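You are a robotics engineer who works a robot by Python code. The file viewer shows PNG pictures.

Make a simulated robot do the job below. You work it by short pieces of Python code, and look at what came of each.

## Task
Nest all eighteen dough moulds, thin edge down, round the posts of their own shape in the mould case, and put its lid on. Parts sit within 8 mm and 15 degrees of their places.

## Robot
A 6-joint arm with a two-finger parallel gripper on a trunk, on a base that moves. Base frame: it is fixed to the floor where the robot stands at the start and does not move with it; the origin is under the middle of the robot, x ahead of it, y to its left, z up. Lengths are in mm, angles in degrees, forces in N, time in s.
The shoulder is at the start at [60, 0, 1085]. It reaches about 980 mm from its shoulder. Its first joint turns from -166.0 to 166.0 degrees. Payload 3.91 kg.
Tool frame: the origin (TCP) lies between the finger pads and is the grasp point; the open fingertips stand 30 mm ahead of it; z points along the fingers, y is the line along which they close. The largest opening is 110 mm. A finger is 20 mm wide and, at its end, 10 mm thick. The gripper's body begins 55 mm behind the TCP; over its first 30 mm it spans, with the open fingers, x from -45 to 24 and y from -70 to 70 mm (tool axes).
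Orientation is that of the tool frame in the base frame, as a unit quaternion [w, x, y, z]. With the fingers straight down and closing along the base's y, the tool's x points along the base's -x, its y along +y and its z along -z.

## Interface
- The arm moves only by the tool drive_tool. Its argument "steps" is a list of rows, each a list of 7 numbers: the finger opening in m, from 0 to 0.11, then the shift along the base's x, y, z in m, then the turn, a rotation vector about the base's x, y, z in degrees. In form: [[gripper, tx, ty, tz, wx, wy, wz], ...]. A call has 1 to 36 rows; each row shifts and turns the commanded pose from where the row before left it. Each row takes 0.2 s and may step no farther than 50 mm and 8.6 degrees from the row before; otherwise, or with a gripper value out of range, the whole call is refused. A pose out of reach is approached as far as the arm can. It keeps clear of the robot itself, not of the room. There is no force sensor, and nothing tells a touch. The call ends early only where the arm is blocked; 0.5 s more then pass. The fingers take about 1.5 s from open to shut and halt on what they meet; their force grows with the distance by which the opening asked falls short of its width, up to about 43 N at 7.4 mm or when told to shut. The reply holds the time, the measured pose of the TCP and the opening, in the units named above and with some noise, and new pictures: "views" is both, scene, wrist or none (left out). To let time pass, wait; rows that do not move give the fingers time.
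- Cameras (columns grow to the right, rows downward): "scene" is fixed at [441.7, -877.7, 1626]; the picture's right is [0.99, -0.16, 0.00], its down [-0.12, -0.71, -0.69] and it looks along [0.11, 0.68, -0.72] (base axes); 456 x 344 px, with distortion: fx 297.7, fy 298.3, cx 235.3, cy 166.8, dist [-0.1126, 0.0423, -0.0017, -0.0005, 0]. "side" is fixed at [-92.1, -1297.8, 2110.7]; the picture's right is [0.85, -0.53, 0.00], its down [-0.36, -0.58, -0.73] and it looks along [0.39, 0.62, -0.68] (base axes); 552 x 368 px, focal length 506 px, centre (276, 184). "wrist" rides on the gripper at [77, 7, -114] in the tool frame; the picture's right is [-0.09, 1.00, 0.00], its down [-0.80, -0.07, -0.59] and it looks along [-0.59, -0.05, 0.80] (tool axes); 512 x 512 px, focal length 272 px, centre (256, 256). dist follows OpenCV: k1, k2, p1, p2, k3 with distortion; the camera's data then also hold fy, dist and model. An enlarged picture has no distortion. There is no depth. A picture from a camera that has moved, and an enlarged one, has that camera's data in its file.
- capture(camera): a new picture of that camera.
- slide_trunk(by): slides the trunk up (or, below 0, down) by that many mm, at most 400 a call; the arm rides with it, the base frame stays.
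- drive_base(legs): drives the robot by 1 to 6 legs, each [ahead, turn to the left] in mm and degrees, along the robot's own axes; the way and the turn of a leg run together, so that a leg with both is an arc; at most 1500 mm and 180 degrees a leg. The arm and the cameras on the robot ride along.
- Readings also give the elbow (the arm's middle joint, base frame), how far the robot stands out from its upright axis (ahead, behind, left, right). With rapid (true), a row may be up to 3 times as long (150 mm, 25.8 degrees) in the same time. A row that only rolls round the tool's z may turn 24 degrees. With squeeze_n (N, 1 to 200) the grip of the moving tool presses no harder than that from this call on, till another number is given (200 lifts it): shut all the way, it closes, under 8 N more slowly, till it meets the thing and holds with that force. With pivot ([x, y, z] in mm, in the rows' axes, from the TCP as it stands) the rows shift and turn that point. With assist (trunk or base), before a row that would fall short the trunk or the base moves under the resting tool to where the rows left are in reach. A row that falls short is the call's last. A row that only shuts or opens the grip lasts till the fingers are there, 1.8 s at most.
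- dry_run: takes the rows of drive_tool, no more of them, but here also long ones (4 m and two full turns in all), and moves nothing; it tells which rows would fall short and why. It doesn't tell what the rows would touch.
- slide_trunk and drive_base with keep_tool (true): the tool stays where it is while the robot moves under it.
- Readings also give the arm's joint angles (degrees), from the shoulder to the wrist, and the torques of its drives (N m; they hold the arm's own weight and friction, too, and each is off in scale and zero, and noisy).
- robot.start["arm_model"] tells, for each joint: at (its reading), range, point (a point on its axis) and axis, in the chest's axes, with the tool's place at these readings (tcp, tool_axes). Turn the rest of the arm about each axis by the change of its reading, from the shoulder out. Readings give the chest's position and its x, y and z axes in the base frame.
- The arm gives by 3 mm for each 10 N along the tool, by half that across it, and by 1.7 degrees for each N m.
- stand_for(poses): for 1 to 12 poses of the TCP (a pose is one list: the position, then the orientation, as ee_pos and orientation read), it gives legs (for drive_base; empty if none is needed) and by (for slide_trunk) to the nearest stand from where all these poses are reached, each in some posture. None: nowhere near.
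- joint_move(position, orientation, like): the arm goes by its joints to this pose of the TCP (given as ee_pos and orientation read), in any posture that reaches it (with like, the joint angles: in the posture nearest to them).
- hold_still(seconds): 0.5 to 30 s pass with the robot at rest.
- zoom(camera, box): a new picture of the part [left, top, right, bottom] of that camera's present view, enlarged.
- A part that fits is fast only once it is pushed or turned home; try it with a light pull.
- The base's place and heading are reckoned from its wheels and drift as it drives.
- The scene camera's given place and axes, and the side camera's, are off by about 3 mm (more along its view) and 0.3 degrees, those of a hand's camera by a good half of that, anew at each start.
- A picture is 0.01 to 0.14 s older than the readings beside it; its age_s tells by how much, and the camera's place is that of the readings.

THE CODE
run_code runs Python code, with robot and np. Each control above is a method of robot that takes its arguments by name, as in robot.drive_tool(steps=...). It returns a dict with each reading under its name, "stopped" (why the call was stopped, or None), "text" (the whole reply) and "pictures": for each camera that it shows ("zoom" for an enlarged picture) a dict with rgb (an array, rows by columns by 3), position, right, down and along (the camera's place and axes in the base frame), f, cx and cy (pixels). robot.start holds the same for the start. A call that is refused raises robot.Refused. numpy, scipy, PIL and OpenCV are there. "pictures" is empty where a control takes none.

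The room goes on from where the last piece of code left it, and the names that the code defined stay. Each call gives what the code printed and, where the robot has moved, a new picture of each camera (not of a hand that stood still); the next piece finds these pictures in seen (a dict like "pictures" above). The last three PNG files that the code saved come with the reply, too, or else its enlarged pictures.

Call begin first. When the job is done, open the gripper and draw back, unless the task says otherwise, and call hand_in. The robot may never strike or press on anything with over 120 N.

Request:
begin()

```text
The code runs in /workdir/runs/start0.
time_s: 0.0
ee_pos: [256.6, -392.9, 1134.4]
orientation: [0.0, 0.001, 1.0, 0.0]
opening: 110.0
joint angles: [63.4, 7.9, 0.0, 109.3, 0.0, 62.8, -63.4]
joint torques: [1.91, -12.71, -0.95, -8.35, -0.31, 0.17, 0.05]
elbow: [103.0, -82.9, 1476.4]
trunk travel left (down, up): [-510.0, 100.0]
robot x, y, heading: [-1.3, 0.4, 0.0]
stands out: [309.0, 260.0, 263.0, 463.0]
chest position: [0.0, -0.8, 1084.2]
chest axes: [[1.0, 0.0, 0.0], [0.0, 1.0, 0.0], [0.0, 0.0, 1.0]]
at 0 s; pictures: scene, wrist, side
```

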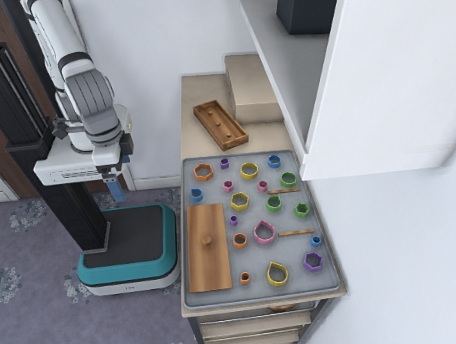

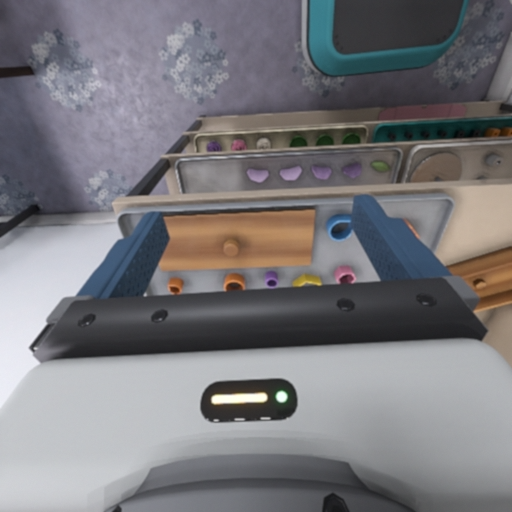

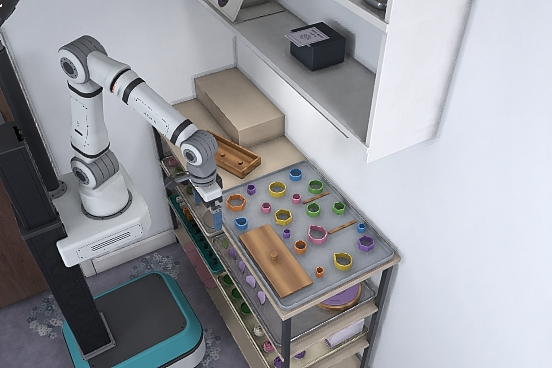

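```python
import json
print({k:(v if k!='pictures' else None) for k,v in robot.start.items()})
from PIL import Image
def save(p,name,s=1):
    im=Image.fromarray(p['rgb'])
    if s!=1: im=im.resize((int(im.width*s),int(im.height*s)),Image.LANCZOS)
    im.save(name)
z=robot.zoom(camera='scene',box=[175,140,345,310]); print({k:v for k,v in z['pictures']['zoom'].items() if k!='rgb'}, z['pictures']['zoom']['rgb'].shape)
Z1=z['pictures']['zoom']; save(Z1,'z1.png')
z=robot.zoom(camera='scene',box=[180,85,265,160]);Z2=z['pictures']['zoom']; save(Z2,'z2.png')
z=robot.zoom(camera='side',box=[205,130,405,315]);Z3=z['pictures']['zoom']; save(Z3,'z3.png')
```

```text
{'stopped': None, 'text': 'time_s: 0.0\nee_pos: [256.6, -392.9, 1134.4]\norientation: [0.0, 0.001, 1.0, 0.0]\nopening: 110.0\njoint angles: [63.4, 7.9, 0.0, 109.3, 0.0, 62.8, -63.4]\njoint torques: [1.91, -12.71, -0.95, -8.35, -0.31, 0.17, 0.05]\nelbow: [103.0, -82.9, 1476.4]\ntrunk travel left (down, up): [-510.0, 100.0]\nrobot x, y, heading: [-1.3, 0.4, 0.0]\nstands out: [309.0, 260.0, 263.0, 463.0]\nchest position: [0.0, -0.8, 1084.2]\nchest axes: [[1.0, 0.0, 0.0], [0.0, 1.0, 0.0], [0.0, 0.0, 1.0]]', 'time_s': 0.0, 'ee_pos': [256.6, -392.9, 1134.4], 'orientation': [0.0, 0.001, 1.0, 0.0], 'opening': 110.0, 'joint angles': [63.4, 7.9, 0.0, 109.3, 0.0, 62.8, -63.4], 'joint torques': [1.91, -12.71, -0.95, -8.35, -0.31, 0.17, 0.05], 'elbow': [103.0, -82.9, 1476.4], 'trunk travel left (down, up)': [-510.0, 100.0], 'robot x, y, heading': [-1.3, 0.4, 0.0], 'stands out': [309.0, 260.0, 263.0, 463.0], 'chest position': [0.0, -0.8, 1084.2], 'chest axes': [[1.0, 0.0, 0.0], [0.0, 1.0, 0.0], [0.0, 0.0, 1.0]], 'pictures': None, 'arm_model': {'at': [63.43, 7.95, 0.0, 109.26, -0.01, 62.79, -63.42], 'range': [[-164.0, 164.0], [-84.0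, 118.0], [0.0, 0.0], [2.0, 147.0], [-164.0, 164.0], [-115.0, 115.0], [-172.0, 172.0]], 'point': [[60.0, 0.0, -159.8], [60.0, 0.0, 0.2], [67.4, -14.8, 119.0], [101.5, -82.9, 391.1], [156.3, -192.6, 370.6], [256.4, -392.7, 255.5], [256.4, -392.7, 185.5]], 'axis': [[0.0, 0.0, -1.0], [0.8944, 0.4474, 0.0], [0.0, 0.0, 0.0], [0.8944, 0.4474, 0.0], [0.3979, -0.7954, -0.4572], [0.8943, 0.4474, -0.0001], [-0.0001, -0.0001, -1.0]], 'slides': [False, False, False, False, False, False, False], 'tcp': [256.4, -392.7, 50.5], 'tool_axes': [[-1.0, 0.0, 0.0001], [0.0, 1.0, -0.0001], [-0.0001, -0.0001, -1.0]]}}
{'position': array([ 441.7, -877.7, 1626. ]), 'right': array([ 0.9863, -0.1647,  0.    ]), 'down': array([-0.1193, -0.7147, -0.6892]), 'along': array([ 0.1135,  0.6798, -0.7246]), 'f': 586.1, 'cx': 176.5, 'cy': 53.2, 'age_s': 0.068} (347, 456, 3)
at 0 s; pictures: z1.png, z2.png, z3.png
```

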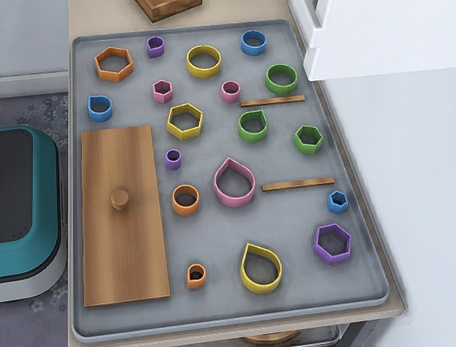

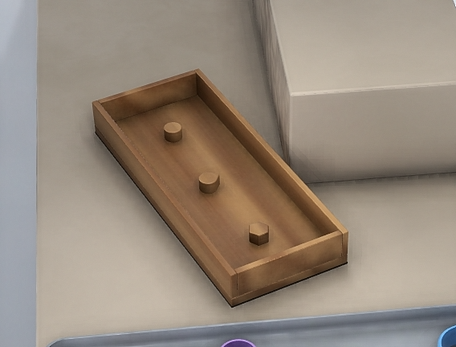

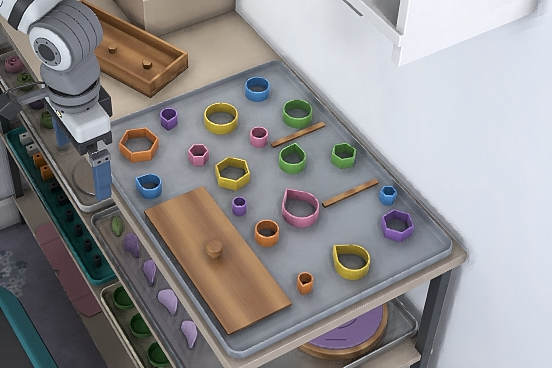

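```python
for i,b in enumerate([[185,148,261,205],[240,148,316,205],[215,195,291,252]]):
    z=robot.zoom(camera='scene',box=b)['pictures']['zoom']; save(z,f'z{i}.png',2); globals()[f'ZA{i}']=z
    print({k:v for k,v in z.items() if k!='rgb'})
```

```text
{'position': array([ 441.7, -877.7, 1626. ]), 'right': array([ 0.9863, -0.1647,  0.    ]), 'down': array([-0.1193, -0.7147, -0.6892]), 'along': array([ 0.1135,  0.6798, -0.7246]), 'f': 1778.3, 'cx': 302.1, 'cy': 114.9, 'age_s': 0.068}
{'position': array([ 441.7, -877.7, 1626. ]), 'right': array([ 0.9863, -0.1647,  0.    ]), 'down': array([-0.1193, -0.7147, -0.6892]), 'along': array([ 0.1135,  0.6798, -0.7246]), 'f': 1763.8, 'cx': -27.7, 'cy': 115.1, 'age_s': 0.068}
{'position': array([ 441.7, -877.7, 1626. ]), 'right': array([ 0.9863, -0.1647,  0.    ]), 'down': array([-0.1193, -0.7147, -0.6892]), 'along': array([ 0.1135,  0.6798, -0.7246]), 'f': 1761.8, 'cx': 121.4, 'cy': -165.4, 'age_s': 0.068}
at 0 s; pictures: z0.png, z1.png, z2.png
```

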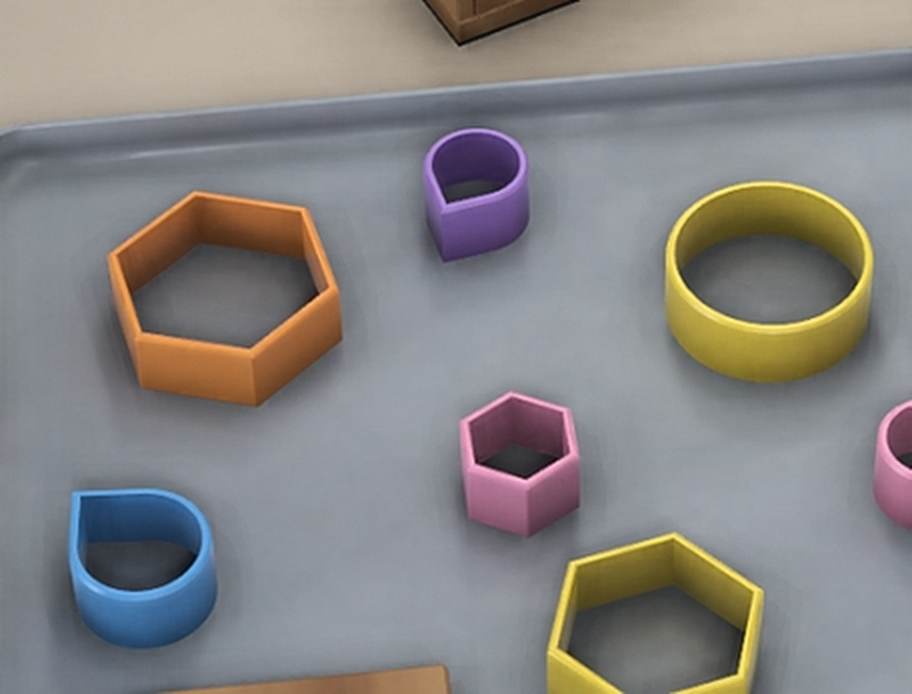

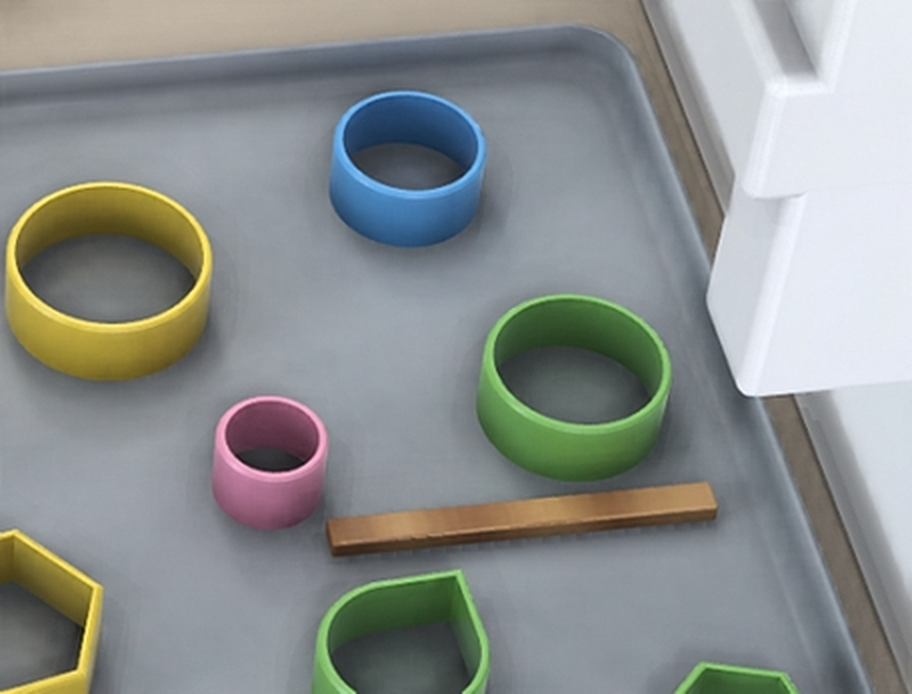

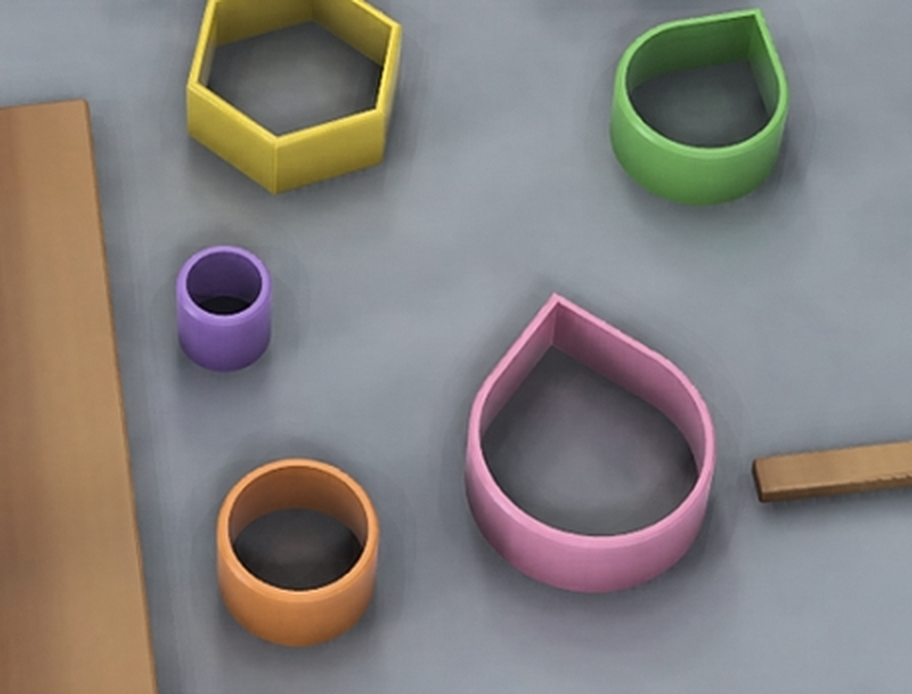

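```python
for i,b in enumerate([[262,198,338,255],[228,244,326,297],[183,95,259,152]]):
    z=robot.zoom(camera='scene',box=b)['pictures']['zoom']; save(z,f'z{i}.png',2); globals()[f'ZA{i+3}']=z
    print({k:v for k,v in z.items() if k!='rgb'})
```

```text
{'position': array([ 441.7, -877.7, 1626. ]), 'right': array([ 0.9863, -0.1647,  0.    ]), 'down': array([-0.1193, -0.7147, -0.6892]), 'along': array([ 0.1135,  0.6798, -0.7246]), 'f': 1729.6, 'cx': -155.4, 'cy': -179.8, 'age_s': 0.068}
{'position': array([ 441.7, -877.7, 1626. ]), 'right': array([ 0.9863, -0.1647,  0.    ]), 'down': array([-0.1193, -0.7147, -0.6892]), 'along': array([ 0.1135,  0.6798, -0.7246]), 'f': 1341.7, 'cx': 33.5, 'cy': -304.7, 'age_s': 0.068}
{'position': array([ 441.7, -877.7, 1626. ]), 'right': array([ 0.9863, -0.1647,  0.    ]), 'down': array([-0.1193, -0.7147, -0.6892]), 'along': array([ 0.1135,  0.6798, -0.7246]), 'f': 1772.1, 'cx': 313.9, 'cy': 432.3, 'age_s': 0.068}
at 0 s; pictures: z0.png, z1.png, z2.png
```

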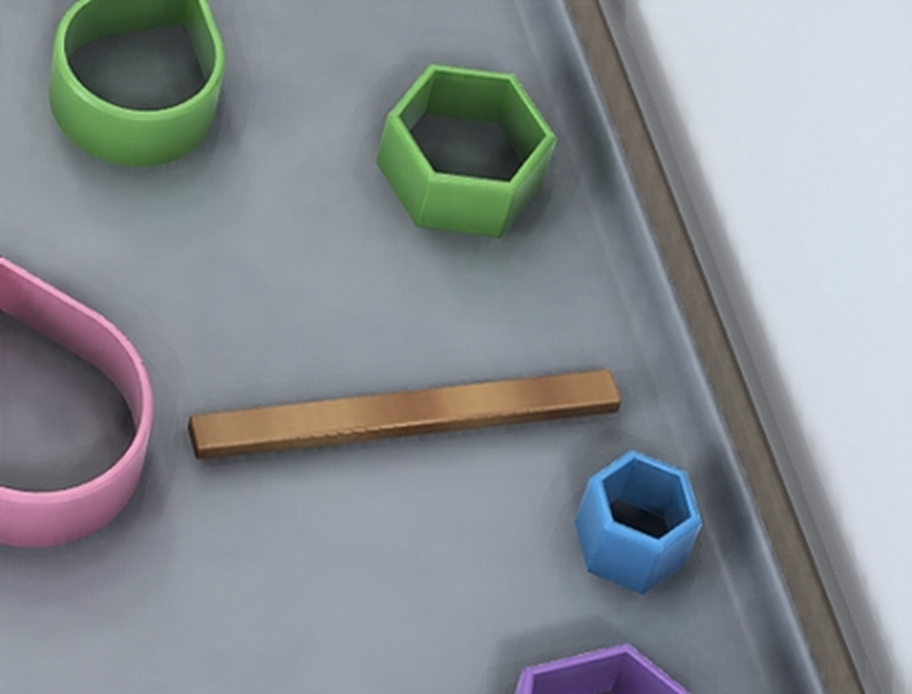

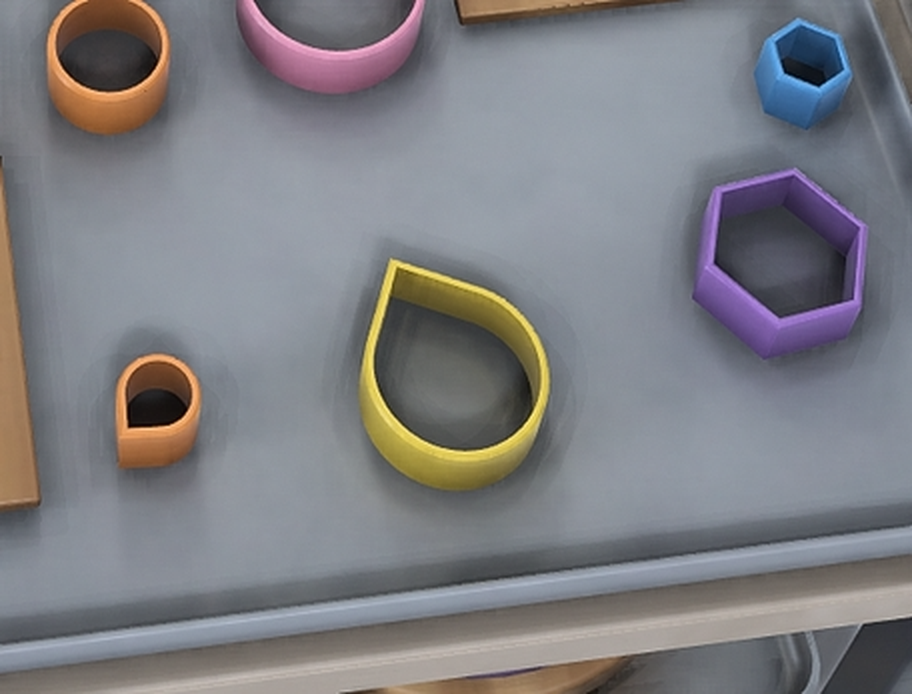

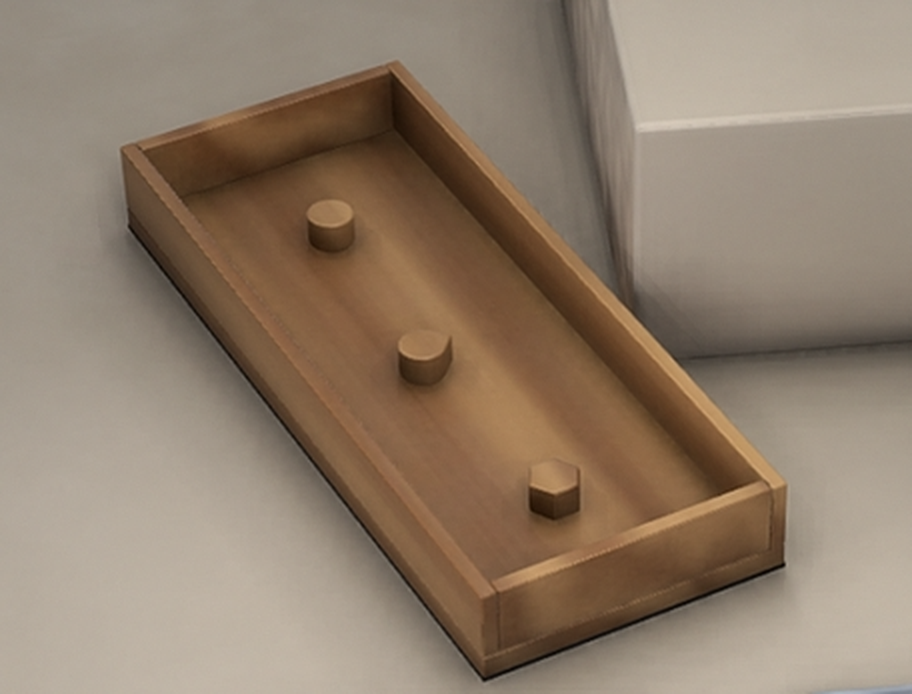

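```python
import cv2
from scipy.spatial.transform import Rotation as Rot
def ray(p,u,v):
    d=np.array(p['along'])+np.array(p['right'])*(u-p['cx'])/p['f']+np.array(p['down'])*(v-p['cy'])/p.get('fy',p['f'])
    return np.array(p['position'],float),d/np.linalg.norm(d)
def onz(p,u,v,z):
    o,d=ray(p,u,v); return o+d*(z-o[2])/d[2]
def proj(p,X):
    X=np.asarray(X,float)-np.array(p['position'])
    w=X@np.array(p['along'])
    return np.stack([p['cx']+p['f']*(X@np.array(p['right']))/w,p['cy']+p.get('fy',p['f'])*(X@np.array(p['down']))/w],-1)
def tri(obs):
    A=np.zeros((3,3));b=np.zeros(3);rs=[]
    for p,u,v in obs:
        o,d=ray(p,u,v);M=np.eye(3)-np.outer(d,d);A+=M;b+=M@o;rs.append((o,M))
    X=np.linalg.solve(A,b);return X,[round(float(np.linalg.norm(M@(X-o))),2) for o,M in rs]
np.set_printoptions(precision=2,suppress=True,linewidth=160)
for i,b in enumerate([[210,160,302,221],[270,205,392,286],[190,125,282,186]]):
    z=robot.zoom(camera='side',box=b)['pictures']['zoom']; save(z,f'z{i}.png',2); globals()[f'ZS{i}']=z
    print({k:v for k,v in z.items() if k!='rgb'})
```

```text
{'position': array([  -92.1, -1297.8,  2110.7]), 'right': array([ 0.85, -0.53,  0.  ]), 'down': array([-0.36, -0.58, -0.73]), 'along': array([ 0.39,  0.62, -0.68]), 'f': 3033.2, 'cx': 396.0, 'cy': 145.0, 'age_s': 0.093}
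{'position': array([  -92.1, -1297.8,  2110.7]), 'right': array([ 0.85, -0.53,  0.  ]), 'down': array([-0.36, -0.58, -0.73]), 'along': array([ 0.39,  0.62, -0.68]), 'f': 2287.3, 'cx': 27.1, 'cy': -94.3, 'age_s': 0.093}
{'position': array([  -92.1, -1297.8,  2110.7]), 'right': array([ 0.85, -0.53,  0.  ]), 'down': array([-0.36, -0.58, -0.73]), 'along': array([ 0.39,  0.62, -0.68]), 'f': 3033.2, 'cx': 516.0, 'cy': 355.0, 'age_s': 0.093}
at 0 s; pictures: z0.png, z1.png, z2.png
```

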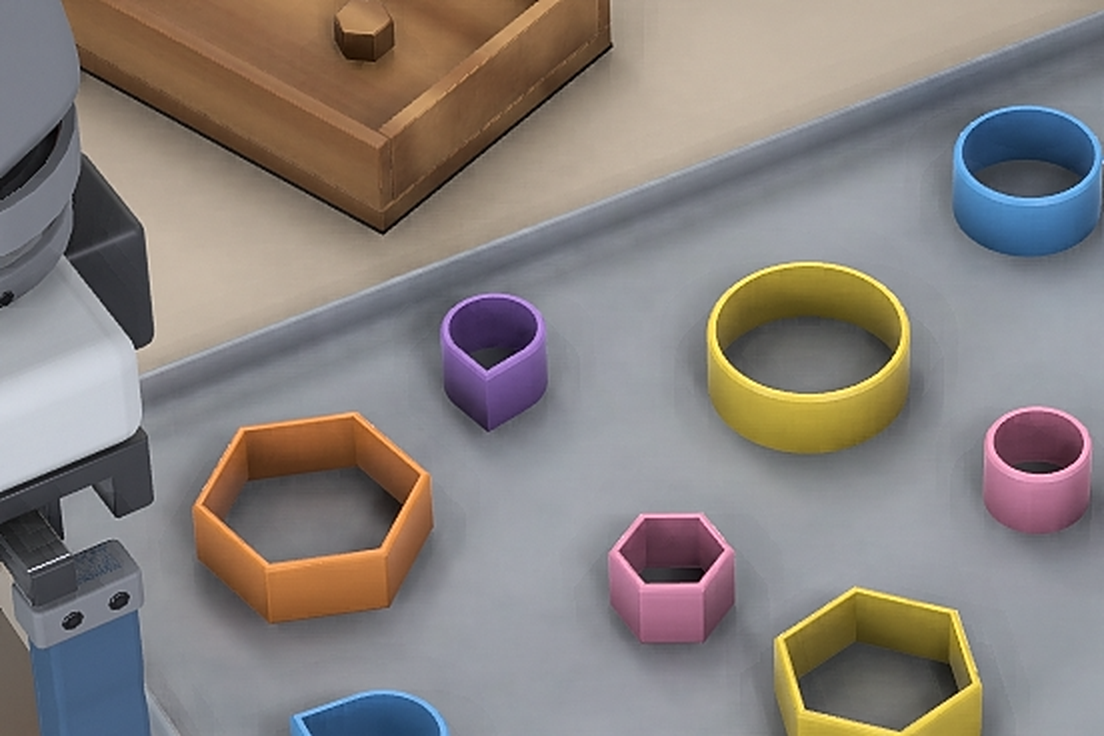

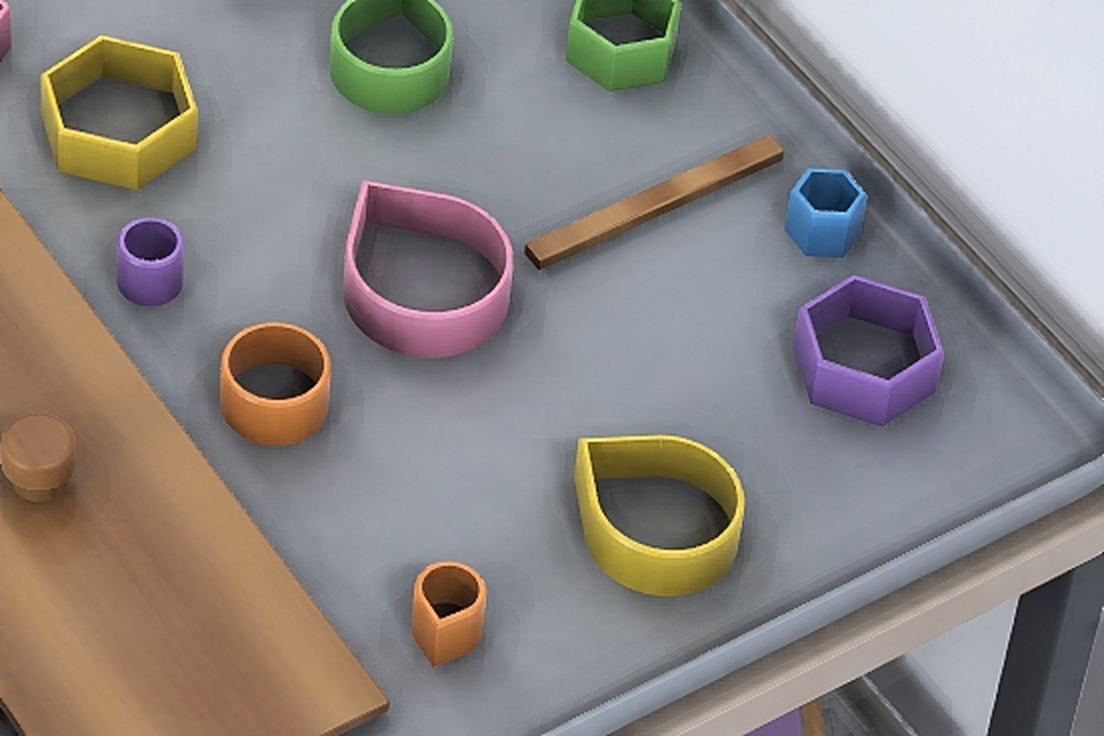

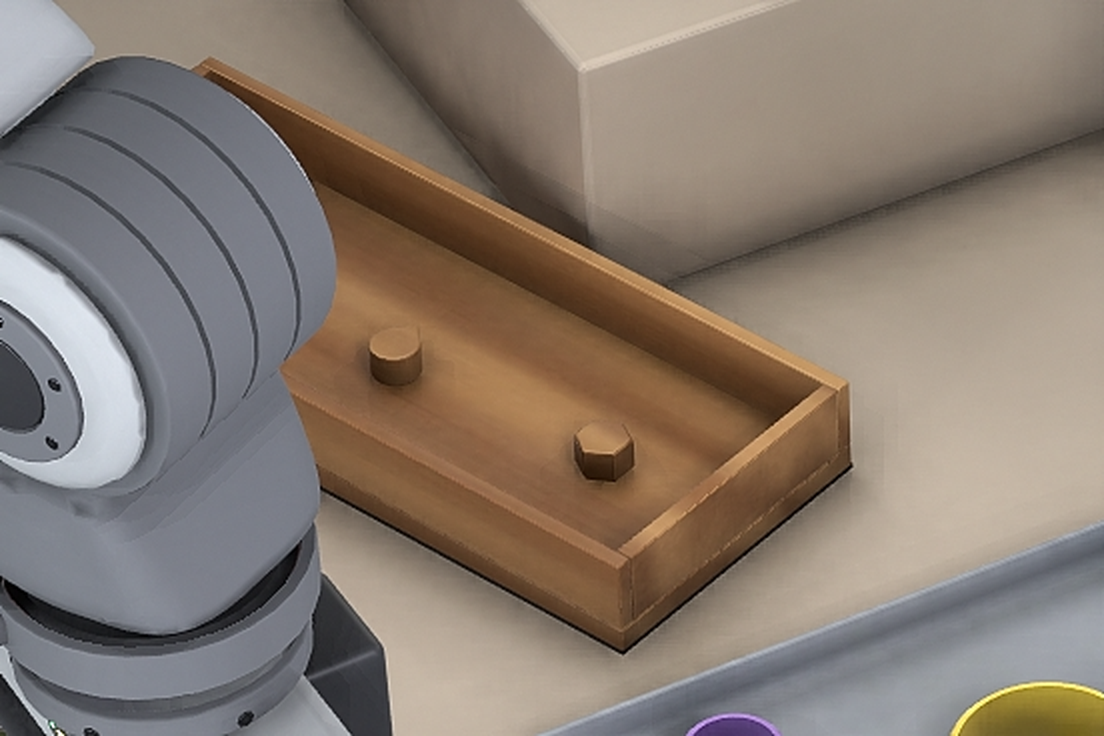

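```python
def T(name,*obs):
    X,r=tri([(p,u/2,v/2) for p,u,v in obs]);print(name,X,r);return X
T('orange hex top',(ZA0,253,349),(ZS0,386,552))
T('orange hex bot',(ZA0,257,405),(ZS0,388,606))
T('purple drop tip top',(ZA0,443,210),(ZS0,487,377))
T('purple drop tip bot',(ZA0,445,261),(ZS0,489,430))
T('pink drop tip',(ZA2,555,294),(ZS1,363,181))
T('yellow drop tip',(ZA4,391,259),(ZS1,578,438))
T('case near top',(ZA5,482,598),(ZS2,623,567))
T('case near bot',(ZA5,485,680),(ZS2,624,653))
T('case right top',(ZA5,786,486),(ZS2,848,383))
T('case right bot',(ZA5,786,566),(ZS2,852,466))
T('case far top',(ZA5,397,61),(ZS2,210,58))
T('hex post',(ZA5,554,474),(ZS2,604,438))
T('drop post',(ZA5,424,344),(ZS2,396,344))
T('box corner',(ZA5,637,126),(ZS2,583,69))
print(ZS0['along'].tolist(), robot.start['pictures']['wrist'].keys(), {k:v for k,v in robot.start['pictures']['wrist'].items() if k!='rgb'})
print(robot.start['pictures']['scene'].keys())
```

```text
orange hex top [ 453.9  -198.49  867.47] [1.96, 1.96]
orange hex bot [ 453.35 -199.05  844.94] [1.22, 1.22]
purple drop tip top [ 514.7  -151.21  866.72] [1.23, 1.23]
purple drop tip bot [ 514.62 -151.03  844.55] [1.15, 1.15]
pink drop tip [ 603.5  -393.94  864.05] [0.66, 0.66]
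yellow drop tip [ 597.51 -533.91  865.3 ] [0.28, 0.28]
case near top [532.29 -57.72 879.03] [1.38, 1.38]
case near bot [532.66 -53.93 840.2 ] [1.33, 1.33]
case right top [638.06 -13.85 873.65] [1.04, 1.04]
case right bot [639.65 -12.08 837.02] [1.12, 1.12]
case far top [541.71 245.04 875.64] [1.71, 1.71]
hex post [566.05  16.97 862.  ] [1.88, 1.88]
drop post [532.29  94.37 860.86] [1.8, 1.8]
box corner [606.91  96.2  940.69] [1.93, 1.93]
[0.3859, 0.6201, -0.6831] dict_keys(['position', 'right', 'down', 'along', 'f', 'cx', 'cy', 'age_s', 'rgb']) {'position': array([ 180.2, -385.9, 1250. ]), 'right': array([ 0.09,  1.  , -0.  ]), 'down': array([ 0.8 , -0.07,  0.59]), 'along': array([ 0.59, -0.05, -0.8 ]), 'f': 271.9, 'cx': 256.0, 'cy': 256.0, 'age_s': 0.017}
dict_keys(['position', 'right', 'down', 'along', 'f', 'cx', 'cy', 'fy', 'dist', 'model', 'age_s', 'rgb'])
at 0 s; pictures: none, as the robot has not moved
```

```python
z=robot.zoom(camera='scene',box=[230,0,456,200])['pictures']['zoom']; save(z,'z0.png',2); ZC=z
z=robot.zoom(camera='side',box=[190,0,480,193])['pictures']['zoom']; save(z,'z1.png',2); ZD=z
```

```text
at 0 s; pictures: z0.png, z1.png
```

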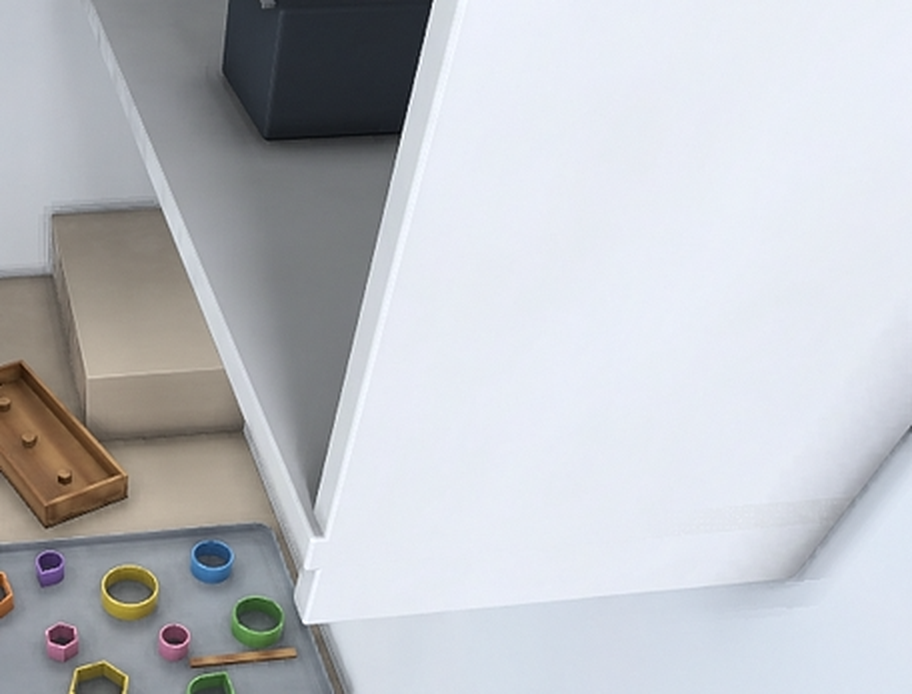

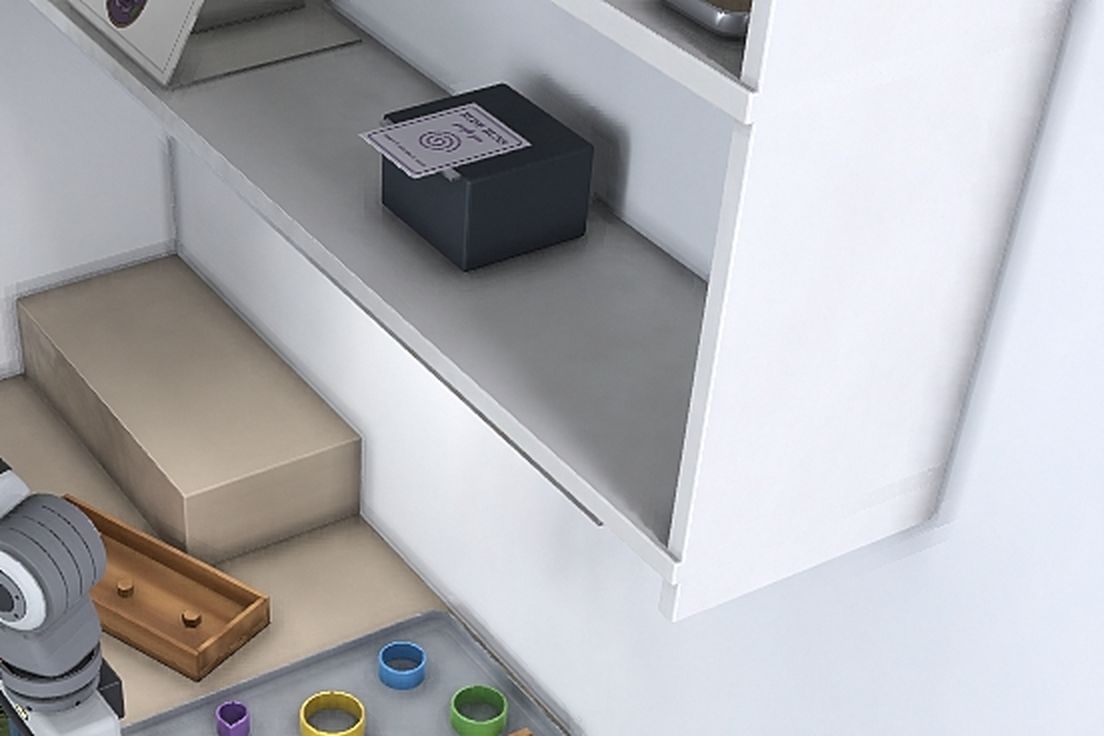

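```python
T('cup side bottom front',(ZC,306,623),(ZD,675,622))
T('shelf front top',(ZC,312,540),(ZD,678,565))
T('cup side bottom back',(ZC,797,578),(ZD,937,516))
T('box far',(ZC,52,214),(ZD,18,299))
rough={'H6':(114,64),'D2':(155,43),'R6':(204,57),'R4':(253,38),'R5':(282,75),'H2':(162,88),'R2':(231,88),'D3':(100,103),'H5':(185,117),'D4':(253,120),'H3':(310,134),'R1':(173,155),'R3':(186,196),'D6':(235,179),'H1':(339,199),'H4':(334,240),'D1':(197,272),'D5':(262,266)}
RP={k:onz(Z1,u,v,866) for k,(u,v) in rough.items()}
for k in sorted(RP):print(k,RP[k])
for u,v in [(82,131),(150,126),(169,296),(84,305)]: print(onz(Z1,u,v,851))
for u,v in [(73,38),(290,22),(391,297),(75,340)]: print(onz(Z1,u,v,855))
```

```text
cup side bottom front [ 573.91 -637.52 1325.81] [1.21, 1.21]
shelf front top [ 566.13 -640.35 1377.03] [1.25, 1.25]
cup side bottom back [ 806.86 -634.94 1311.24] [0.04, 0.04]
box far [624.27 523.01 942.52] [1.83, 1.83]
D1 [ 521.78 -562.5   866.  ]
D2 [ 526.38 -132.98  866.  ]
D3 [ 417.08 -256.07  866.  ]
D4 [ 658.05 -331.85  866.  ]
D5 [ 608.59 -568.75  866.  ]
D6 [ 604.01 -433.51  866.  ]
H1 [ 744.73 -490.64  866.  ]
H2 [ 523.12 -240.89  866.  ]
H3 [ 740.01 -373.49  866.  ]
H4 [ 715.77 -549.51  866.  ]
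H5 [ 550.83 -307.8   866.  ]
H6 [ 448.01 -172.44  866.  ]
R1 [ 519.91 -376.64  866.  ]
R2 [ 638.4  -260.14  866.  ]
R3 [ 527.21 -449.39  866.  ]
R4 [ 705.52 -149.84  866.  ]
R5 [ 732.03 -246.01  866.  ]
R6 [ 607.45 -181.94  866.  ]
[ 383.43 -297.    851.  ]
[ 493.44 -305.23  851.  ]
[ 481.18 -581.67  851.  ]
[ 370.77 -574.94  851.  ]
[378.89 -84.12 855.  ]
[ 790.1 -108.9  855. ]
[ 765.6  -632.03  855.  ]
[ 357.7  -617.33  855.  ]
at 0 s; pictures: none, as the robot has not moved
```

```python
import time
ST=robot.start
def q2R(q): return Rot.from_quat([q[1],q[2],q[3],q[0]]).as_matrix()
def R2q(R):
    x,y,z,w=Rot.from_matrix(R).as_quat(); return [w,x,y,z]
rows=[[0.11,0,0,0,0,7,0]]*10
print(robot.dry_run(steps=rows,pivot=[0,0,205])['text'])
for nm,uv in [('scene',[(0,344),(0,200),(180,344)]),('side',[(0,368),(0,300)])]:
    for u,v in uv: print(nm,onz(ST['pictures'][nm],u,v,0))
for u,v in [(0,72),(32,72),(38,208),(0,0),(200,118),(300,0)]: print(onz(ST['pictures']['wrist'],u,v,0))
```

```text
every row is in reach
scene [-614.95 -325.06    0.  ]
scene [-936.81  604.49    0.  ]
scene [ 240.13 -467.85    0.  ]
side [-557.01  253.5     0.  ]
side [-490.25  626.23    0.  ]
[  145.14 -1365.15     0.  ]
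[  155.85 -1243.41     0.  ]
[  702.41 -1541.42     0.  ]
[  -45.62 -1235.21     0.  ]
[ 368.26 -638.1     0.  ]
[  43.34 -226.87    0.  ]
at 0 s; pictures: scene, wrist, side
```

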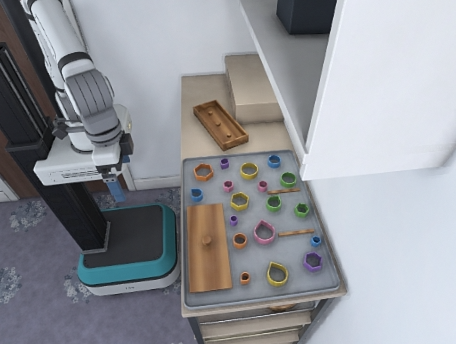

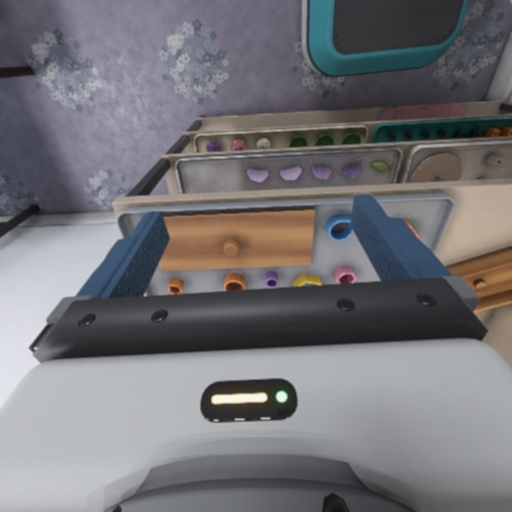

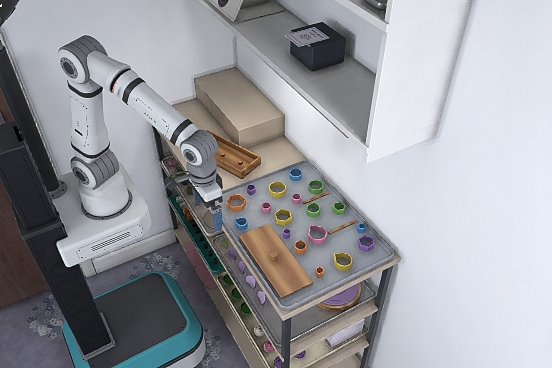

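```python
r=robot.drive_tool(steps=[[0.11,0,0,0,0,7,0]]*7,pivot=[0,0,205],views='wrist');print(r['text'])
p=r['pictures']['wrist']
im=p['rgb'].copy()
for x in range(-900,301,300):
    for y in range(-900,601,300):
        X=np.array([x,y,0.]);
        if (X-p['position'])@p['along']>0:
            u,v=proj(p,X);cv2.circle(im,(int(u),int(v)),2,(255,0,0),-1);cv2.putText(im,f'{x//100},{y//100}',(int(u),int(v)),0,0.3,(255,255,0))
Image.fromarray(im).resize((1024,1024)).save('a.png')
```

```text
time_s: 1.9
ee_pos: [101.0, -393.6, 1206.8]
orientation: [-0.413, -0.002, 0.911, -0.001]
opening: 110.0
joint angles: [63.6, 7.8, 0.0, 109.3, -42.5, 89.8, -52.9]
joint torques: [1.49, -12.14, -0.81, -7.64, -1.1, 0.78, 0.11]
elbow: [101.8, -80.2, 1475.0]
joints allow a turn about the tool's z of: [220.0, -120.0]
trunk travel left (down, up): [-510.0, 100.0]
robot x, y, heading: [-1.3, 0.4, 0.0]
stands out: [320.0, 260.0, 263.0, 463.0]
chest position: [0.0, -0.8, 1084.2]
chest axes: [[1.0, 0.0, 0.0], [0.0, 1.0, 0.0], [0.0, 0.0, 1.0]]
at 2 s; pictures: scene, wrist, side, a.png
```

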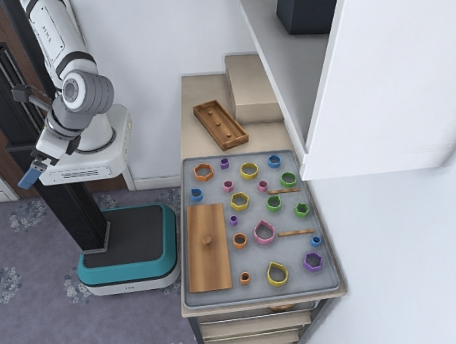

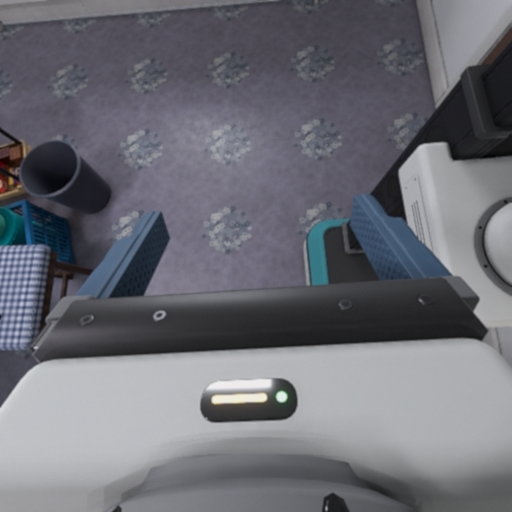

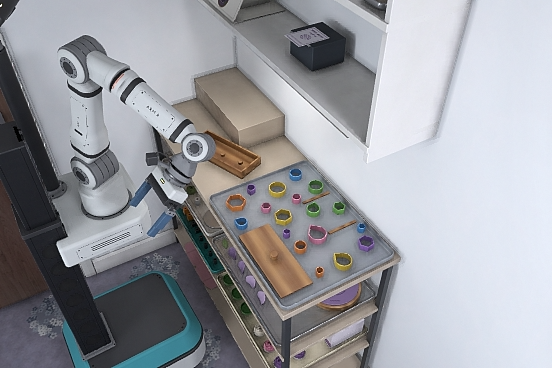

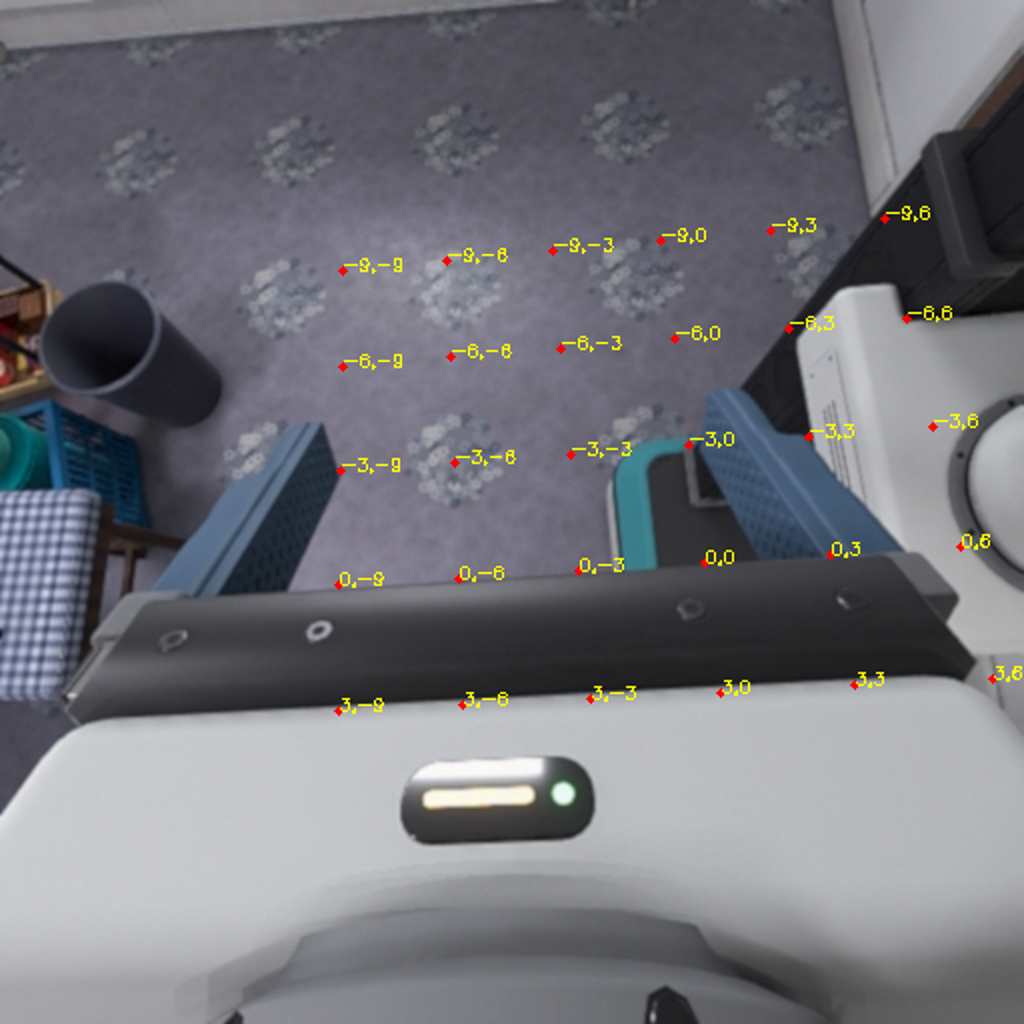

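```python
r=robot.drive_tool(steps=[[0.11,0,0,0,0,-7,0]]*7,pivot=[0,0,205],views='none')
r=robot.drive_base(legs=[[-140,0],[0,-90],[220,0],[0,90]]);print(r['text'])
```

```text
time_s: 14.9
ee_pos: [101.6, -619.9, 1277.0]
orientation: [-0.001, 0.012, 1.0, -0.001]
opening: 110.0
joint angles: [63.5, 4.1, 0.0, 91.6, 0.0, 84.1, -63.7]
joint torques: [1.8, -11.81, -0.95, -8.73, -0.3, 0.17, 0.08]
elbow: [-56.9, -282.9, 1479.6]
trunk travel left (down, up): [-510.0, 100.0]
robot x, y, heading: [-142.6, -217.5, -1.8]
stands out: [308.0, 260.0, 263.0, 462.0]
chest position: [-143.6, -219.3, 1084.8]
chest axes: [[0.9996, -0.0276, 0.0], [0.0276, 0.9996, -0.0002], [0.0, 0.0002, 1.0]]
at 15 s; pictures: scene, wrist, side
```

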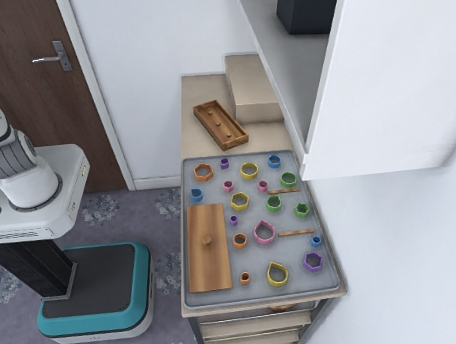

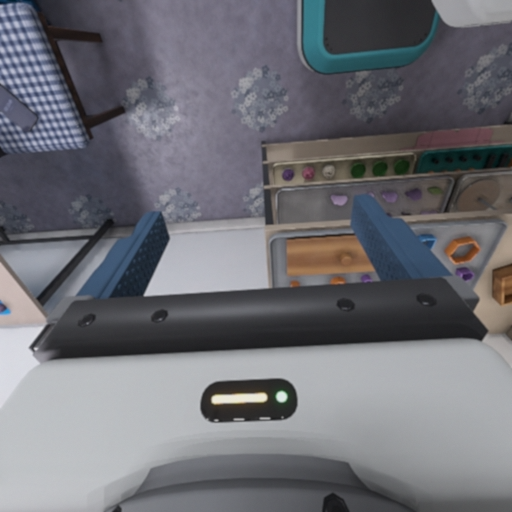

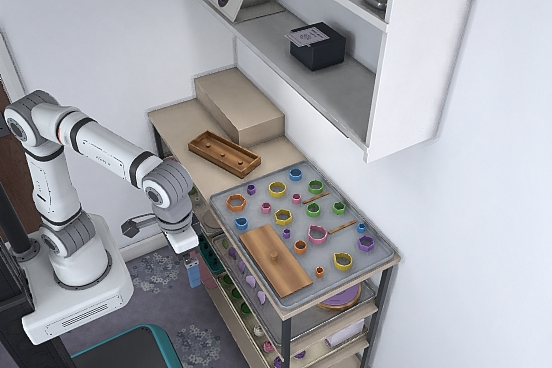

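```python
r=robot.drive_base(legs=[[152,0]]);print(r['text'])
```

```text
time_s: 16.9
ee_pos: [253.6, -619.8, 1277.1]
orientation: [0.001, 0.009, 1.0, -0.001]
opening: 110.0
joint angles: [63.4, 4.1, 0.0, 91.6, 0.0, 84.1, -63.7]
joint torques: [1.99, -11.99, -0.86, -8.65, -0.26, 0.17, 0.08]
elbow: [93.6, -282.8, 1481.1]
trunk travel left (down, up): [-510.0, 100.0]
robot x, y, heading: [6.2, -223.3, -1.6]
stands out: [308.0, 260.0, 263.0, 463.0]
chest position: [6.4, -222.3, 1085.2]
chest axes: [[0.9997, -0.0226, 0.0002], [0.0226, 0.9997, 0.0], [-0.0002, 0.0, 1.0]]
at 17 s; pictures: scene, wrist, side
```

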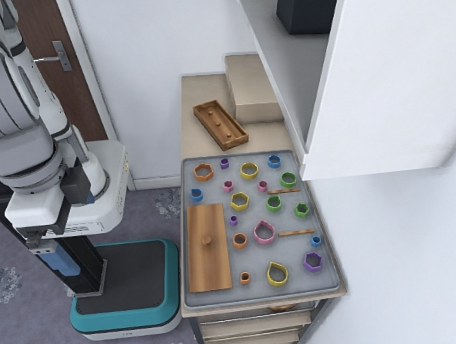

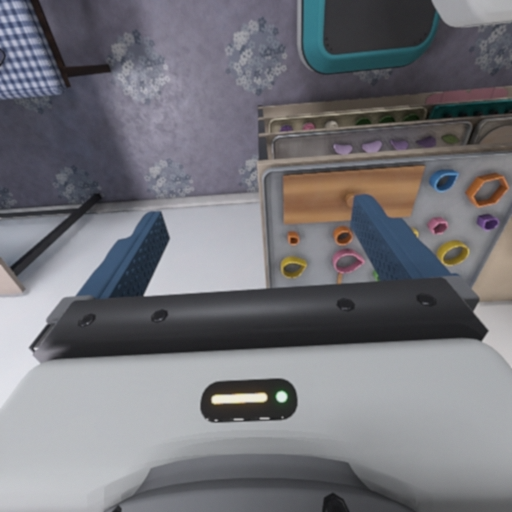

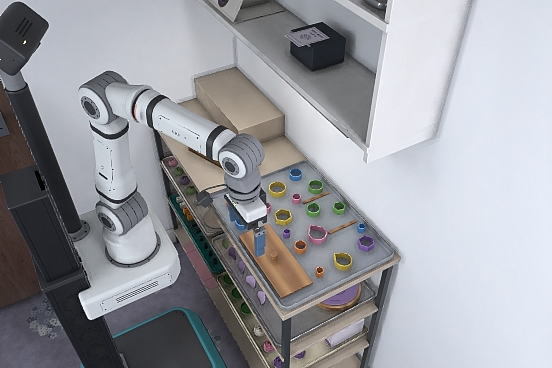

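```python
r=robot.slide_trunk(by=-150);print(r['text'])
L=[]
for i in range(10):
    r=robot.capture(camera='wrist');p=r['pictures']['wrist']
    L.append(np.r_[p['position'],p['right']*1000,p['along']*1000])
    if i==0: print(r['text'],r.keys())
L=np.array(L);print(L.mean(0));print(L.std(0))
L=[]
for i in range(10):
    r=robot.hold_still(seconds=0.5)
    L.append(np.r_[r['ee_pos'],np.array(r['orientation'])*1000,r['opening'],r['joint angles'],r['joint torques'],r['chest position']])
L=np.array(L);print(L.mean(0));print(L.std(0))
```

```text
time_s: 19.3
ee_pos: [254.8, -620.4, 1126.8]
orientation: [0.001, 0.009, 1.0, -0.001]
opening: 110.0
joint angles: [63.5, 4.2, 0.0, 91.5, 0.0, 84.2, -63.7]
joint torques: [2.02, -11.45, -0.89, -8.55, -0.31, 0.11, 0.1]
elbow: [93.2, -283.4, 1333.0]
trunk travel left (down, up): [-360.0, 250.0]
robot x, y, heading: [6.1, -223.3, -1.6]
stands out: [308.0, 260.0, 263.0, 463.0]
chest position: [7.7, -223.3, 934.6]
chest axes: [[0.9997, -0.0226, 0.0], [0.0226, 0.9997, 0.0001], [0.0, -0.0001, 1.0]]
taken dict_keys(['stopped', 'text', 'taken', 'pictures'])
[ 178.2 -610.6 1243.4  108.   994.2   -2.2  592.   -66.2 -803.2]
[0. 0. 0. 0. 0. 0. 0. 0. 0.]
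[ 254.45 -620.   1126.47    1.      9.   1000.     -1.    110.     63.5     4.2     0.     91.6     0.     84.12  -63.7     2.02  -11.84   -0.89   -8.81
   -0.3     0.18    0.09    7.7  -223.3   934.6 ]
[0.35 0.3  0.13 0.   0.   0.   0.   0.   0.   0.   0.   0.   0.   0.04 0.   0.15 0.09 0.1  0.1  0.01 0.03 0.03 0.   0.   0.  ]
at 24 s; pictures: scene, wrist, side
```

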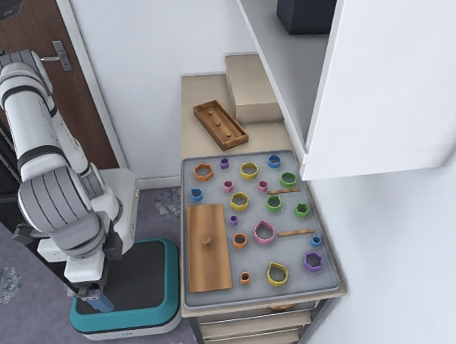

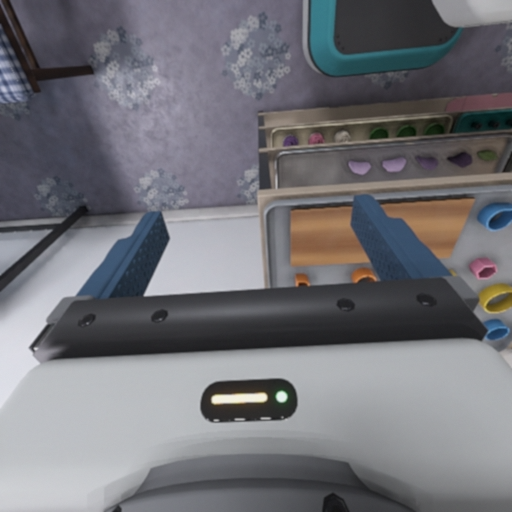

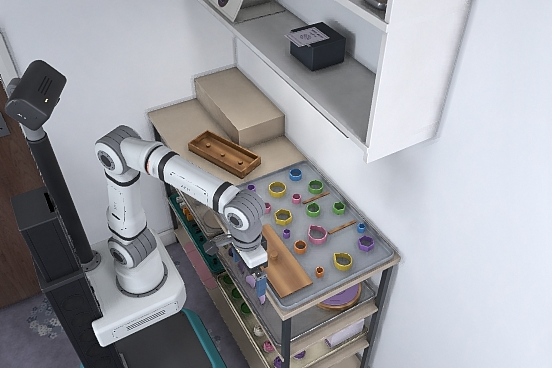

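```python
R0=np.diag([-1.,1,-1])
def Rz(a): return Rot.from_euler('z',a,degrees=True).as_matrix()
def Rt(yaw): return Rz(yaw)@R0
def yaw_of(R): return np.degrees(np.arctan2(-R[1,0],-R[0,0]))
S={'g':0.11}
def upd(r):
    S['p']=np.array(r['ee_pos']);S['R']=q2R(r['orientation']);S['r']=r;S['j']=np.array(r['joint angles']);return r
def read(n=3):
    P=[];Tq=[]
    for i in range(n):
        r=robot.hold_still(seconds=0.5);P.append(r['ee_pos']);Tq.append(r['joint torques'])
    upd(r);S['p']=np.mean(P,0);S['tq']=np.mean(Tq,0);return S['p'],S['R']
def drive(rows,**k):
    for i in range(0,len(rows),36):
        r=upd(robot.drive_tool(steps=[list(map(float,x)) for x in rows[i:i+36]],views='none',**k))
        if r['stopped']: print('STOPPED',r['stopped'],r['text']);raise RuntimeError('stopped')
    return r
def rows_to(p0,R_0,p,R=None,g=None,step=40,dyaw=None):
    g=S['g'] if g is None else g
    d=np.array(p,float)-p0
    if R is None: rv=np.zeros(3)
    else: rv=Rot.from_matrix(R@R_0.T).as_rotvec(degrees=True)
    if dyaw is not None: rv=np.array([0,0,dyaw])
    n=int(max(1,np.ceil(np.linalg.norm(d)/step),np.ceil(np.linalg.norm(rv)/8.3)))
    return [[g,*(d/n/1000),*(rv/n)]]*n
def cur_yaw():
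    # unwrapped yaw from joints
    y=yaw_of(S['R']);est=-S['j'][0]-S['j'][6]-1.3
    return y+360*np.round((est-y)/360)
def go(p,yaw=None,g=None,step=40,R=None):
    if g is not None: S['g']=g
    if yaw is not None:
        dy=yaw-cur_yaw()
        if abs(dy)>100: return drive(rows_to(S['p'],S['R'],p,None,None,step,dy))
        R=Rt(yaw)
    return drive(rows_to(S['p'],S['R'],p,R,None,step))
def st(): print('p',S['p'],'yaw %.2f'%cur_yaw(),'tilt',np.degrees(S['R'][:2,2]),'open',S['r']['opening'],'j',S['j'],'elbow',S['r']['elbow'],'chest z',S['r']['chest position'][2])
def wz(box): return robot.zoom(camera='wrist',box=[float(b) for b in box])['pictures']['zoom']
def cap(c='wrist'): return robot.capture(camera=c)['pictures'][c]
read(1)
go([450,-450,1000],0);st()
go([600,-420,980],0);st()
read();st()
p=cap();save(p,'a.png',2)
print(S['R'].T@(p['position']-S['p']))
```

```text
p [ 451.6 -450.4  999.9] yaw -0.11 tilt [ 0.11 -0.  ] open 110.0 j [ 29.3   8.    0.  106.7   0.1  65.1 -30.5] elbow [146.8, -271.6, 1325.0] chest z 934.6
p [ 597.4 -420.6  981.2] yaw -0.11 tilt [-0.34  0.  ] open 110.0 j [ 18.9  25.7   0.   84.8  -0.1  69.7 -20.1] elbow [258.8, -293.6, 1280.7] chest z 934.6
p [ 598.17 -419.3   979.77] yaw -0.11 tilt [-0.23  0.  ] open 110.0 j [ 19.   25.5   0.   85.    0.   69.5 -20.2] elbow [258.8, -293.6, 1280.7] chest z 934.6
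[  77.44    5.95 -115.82]
at 30 s; pictures: scene, wrist, side, a.png
```

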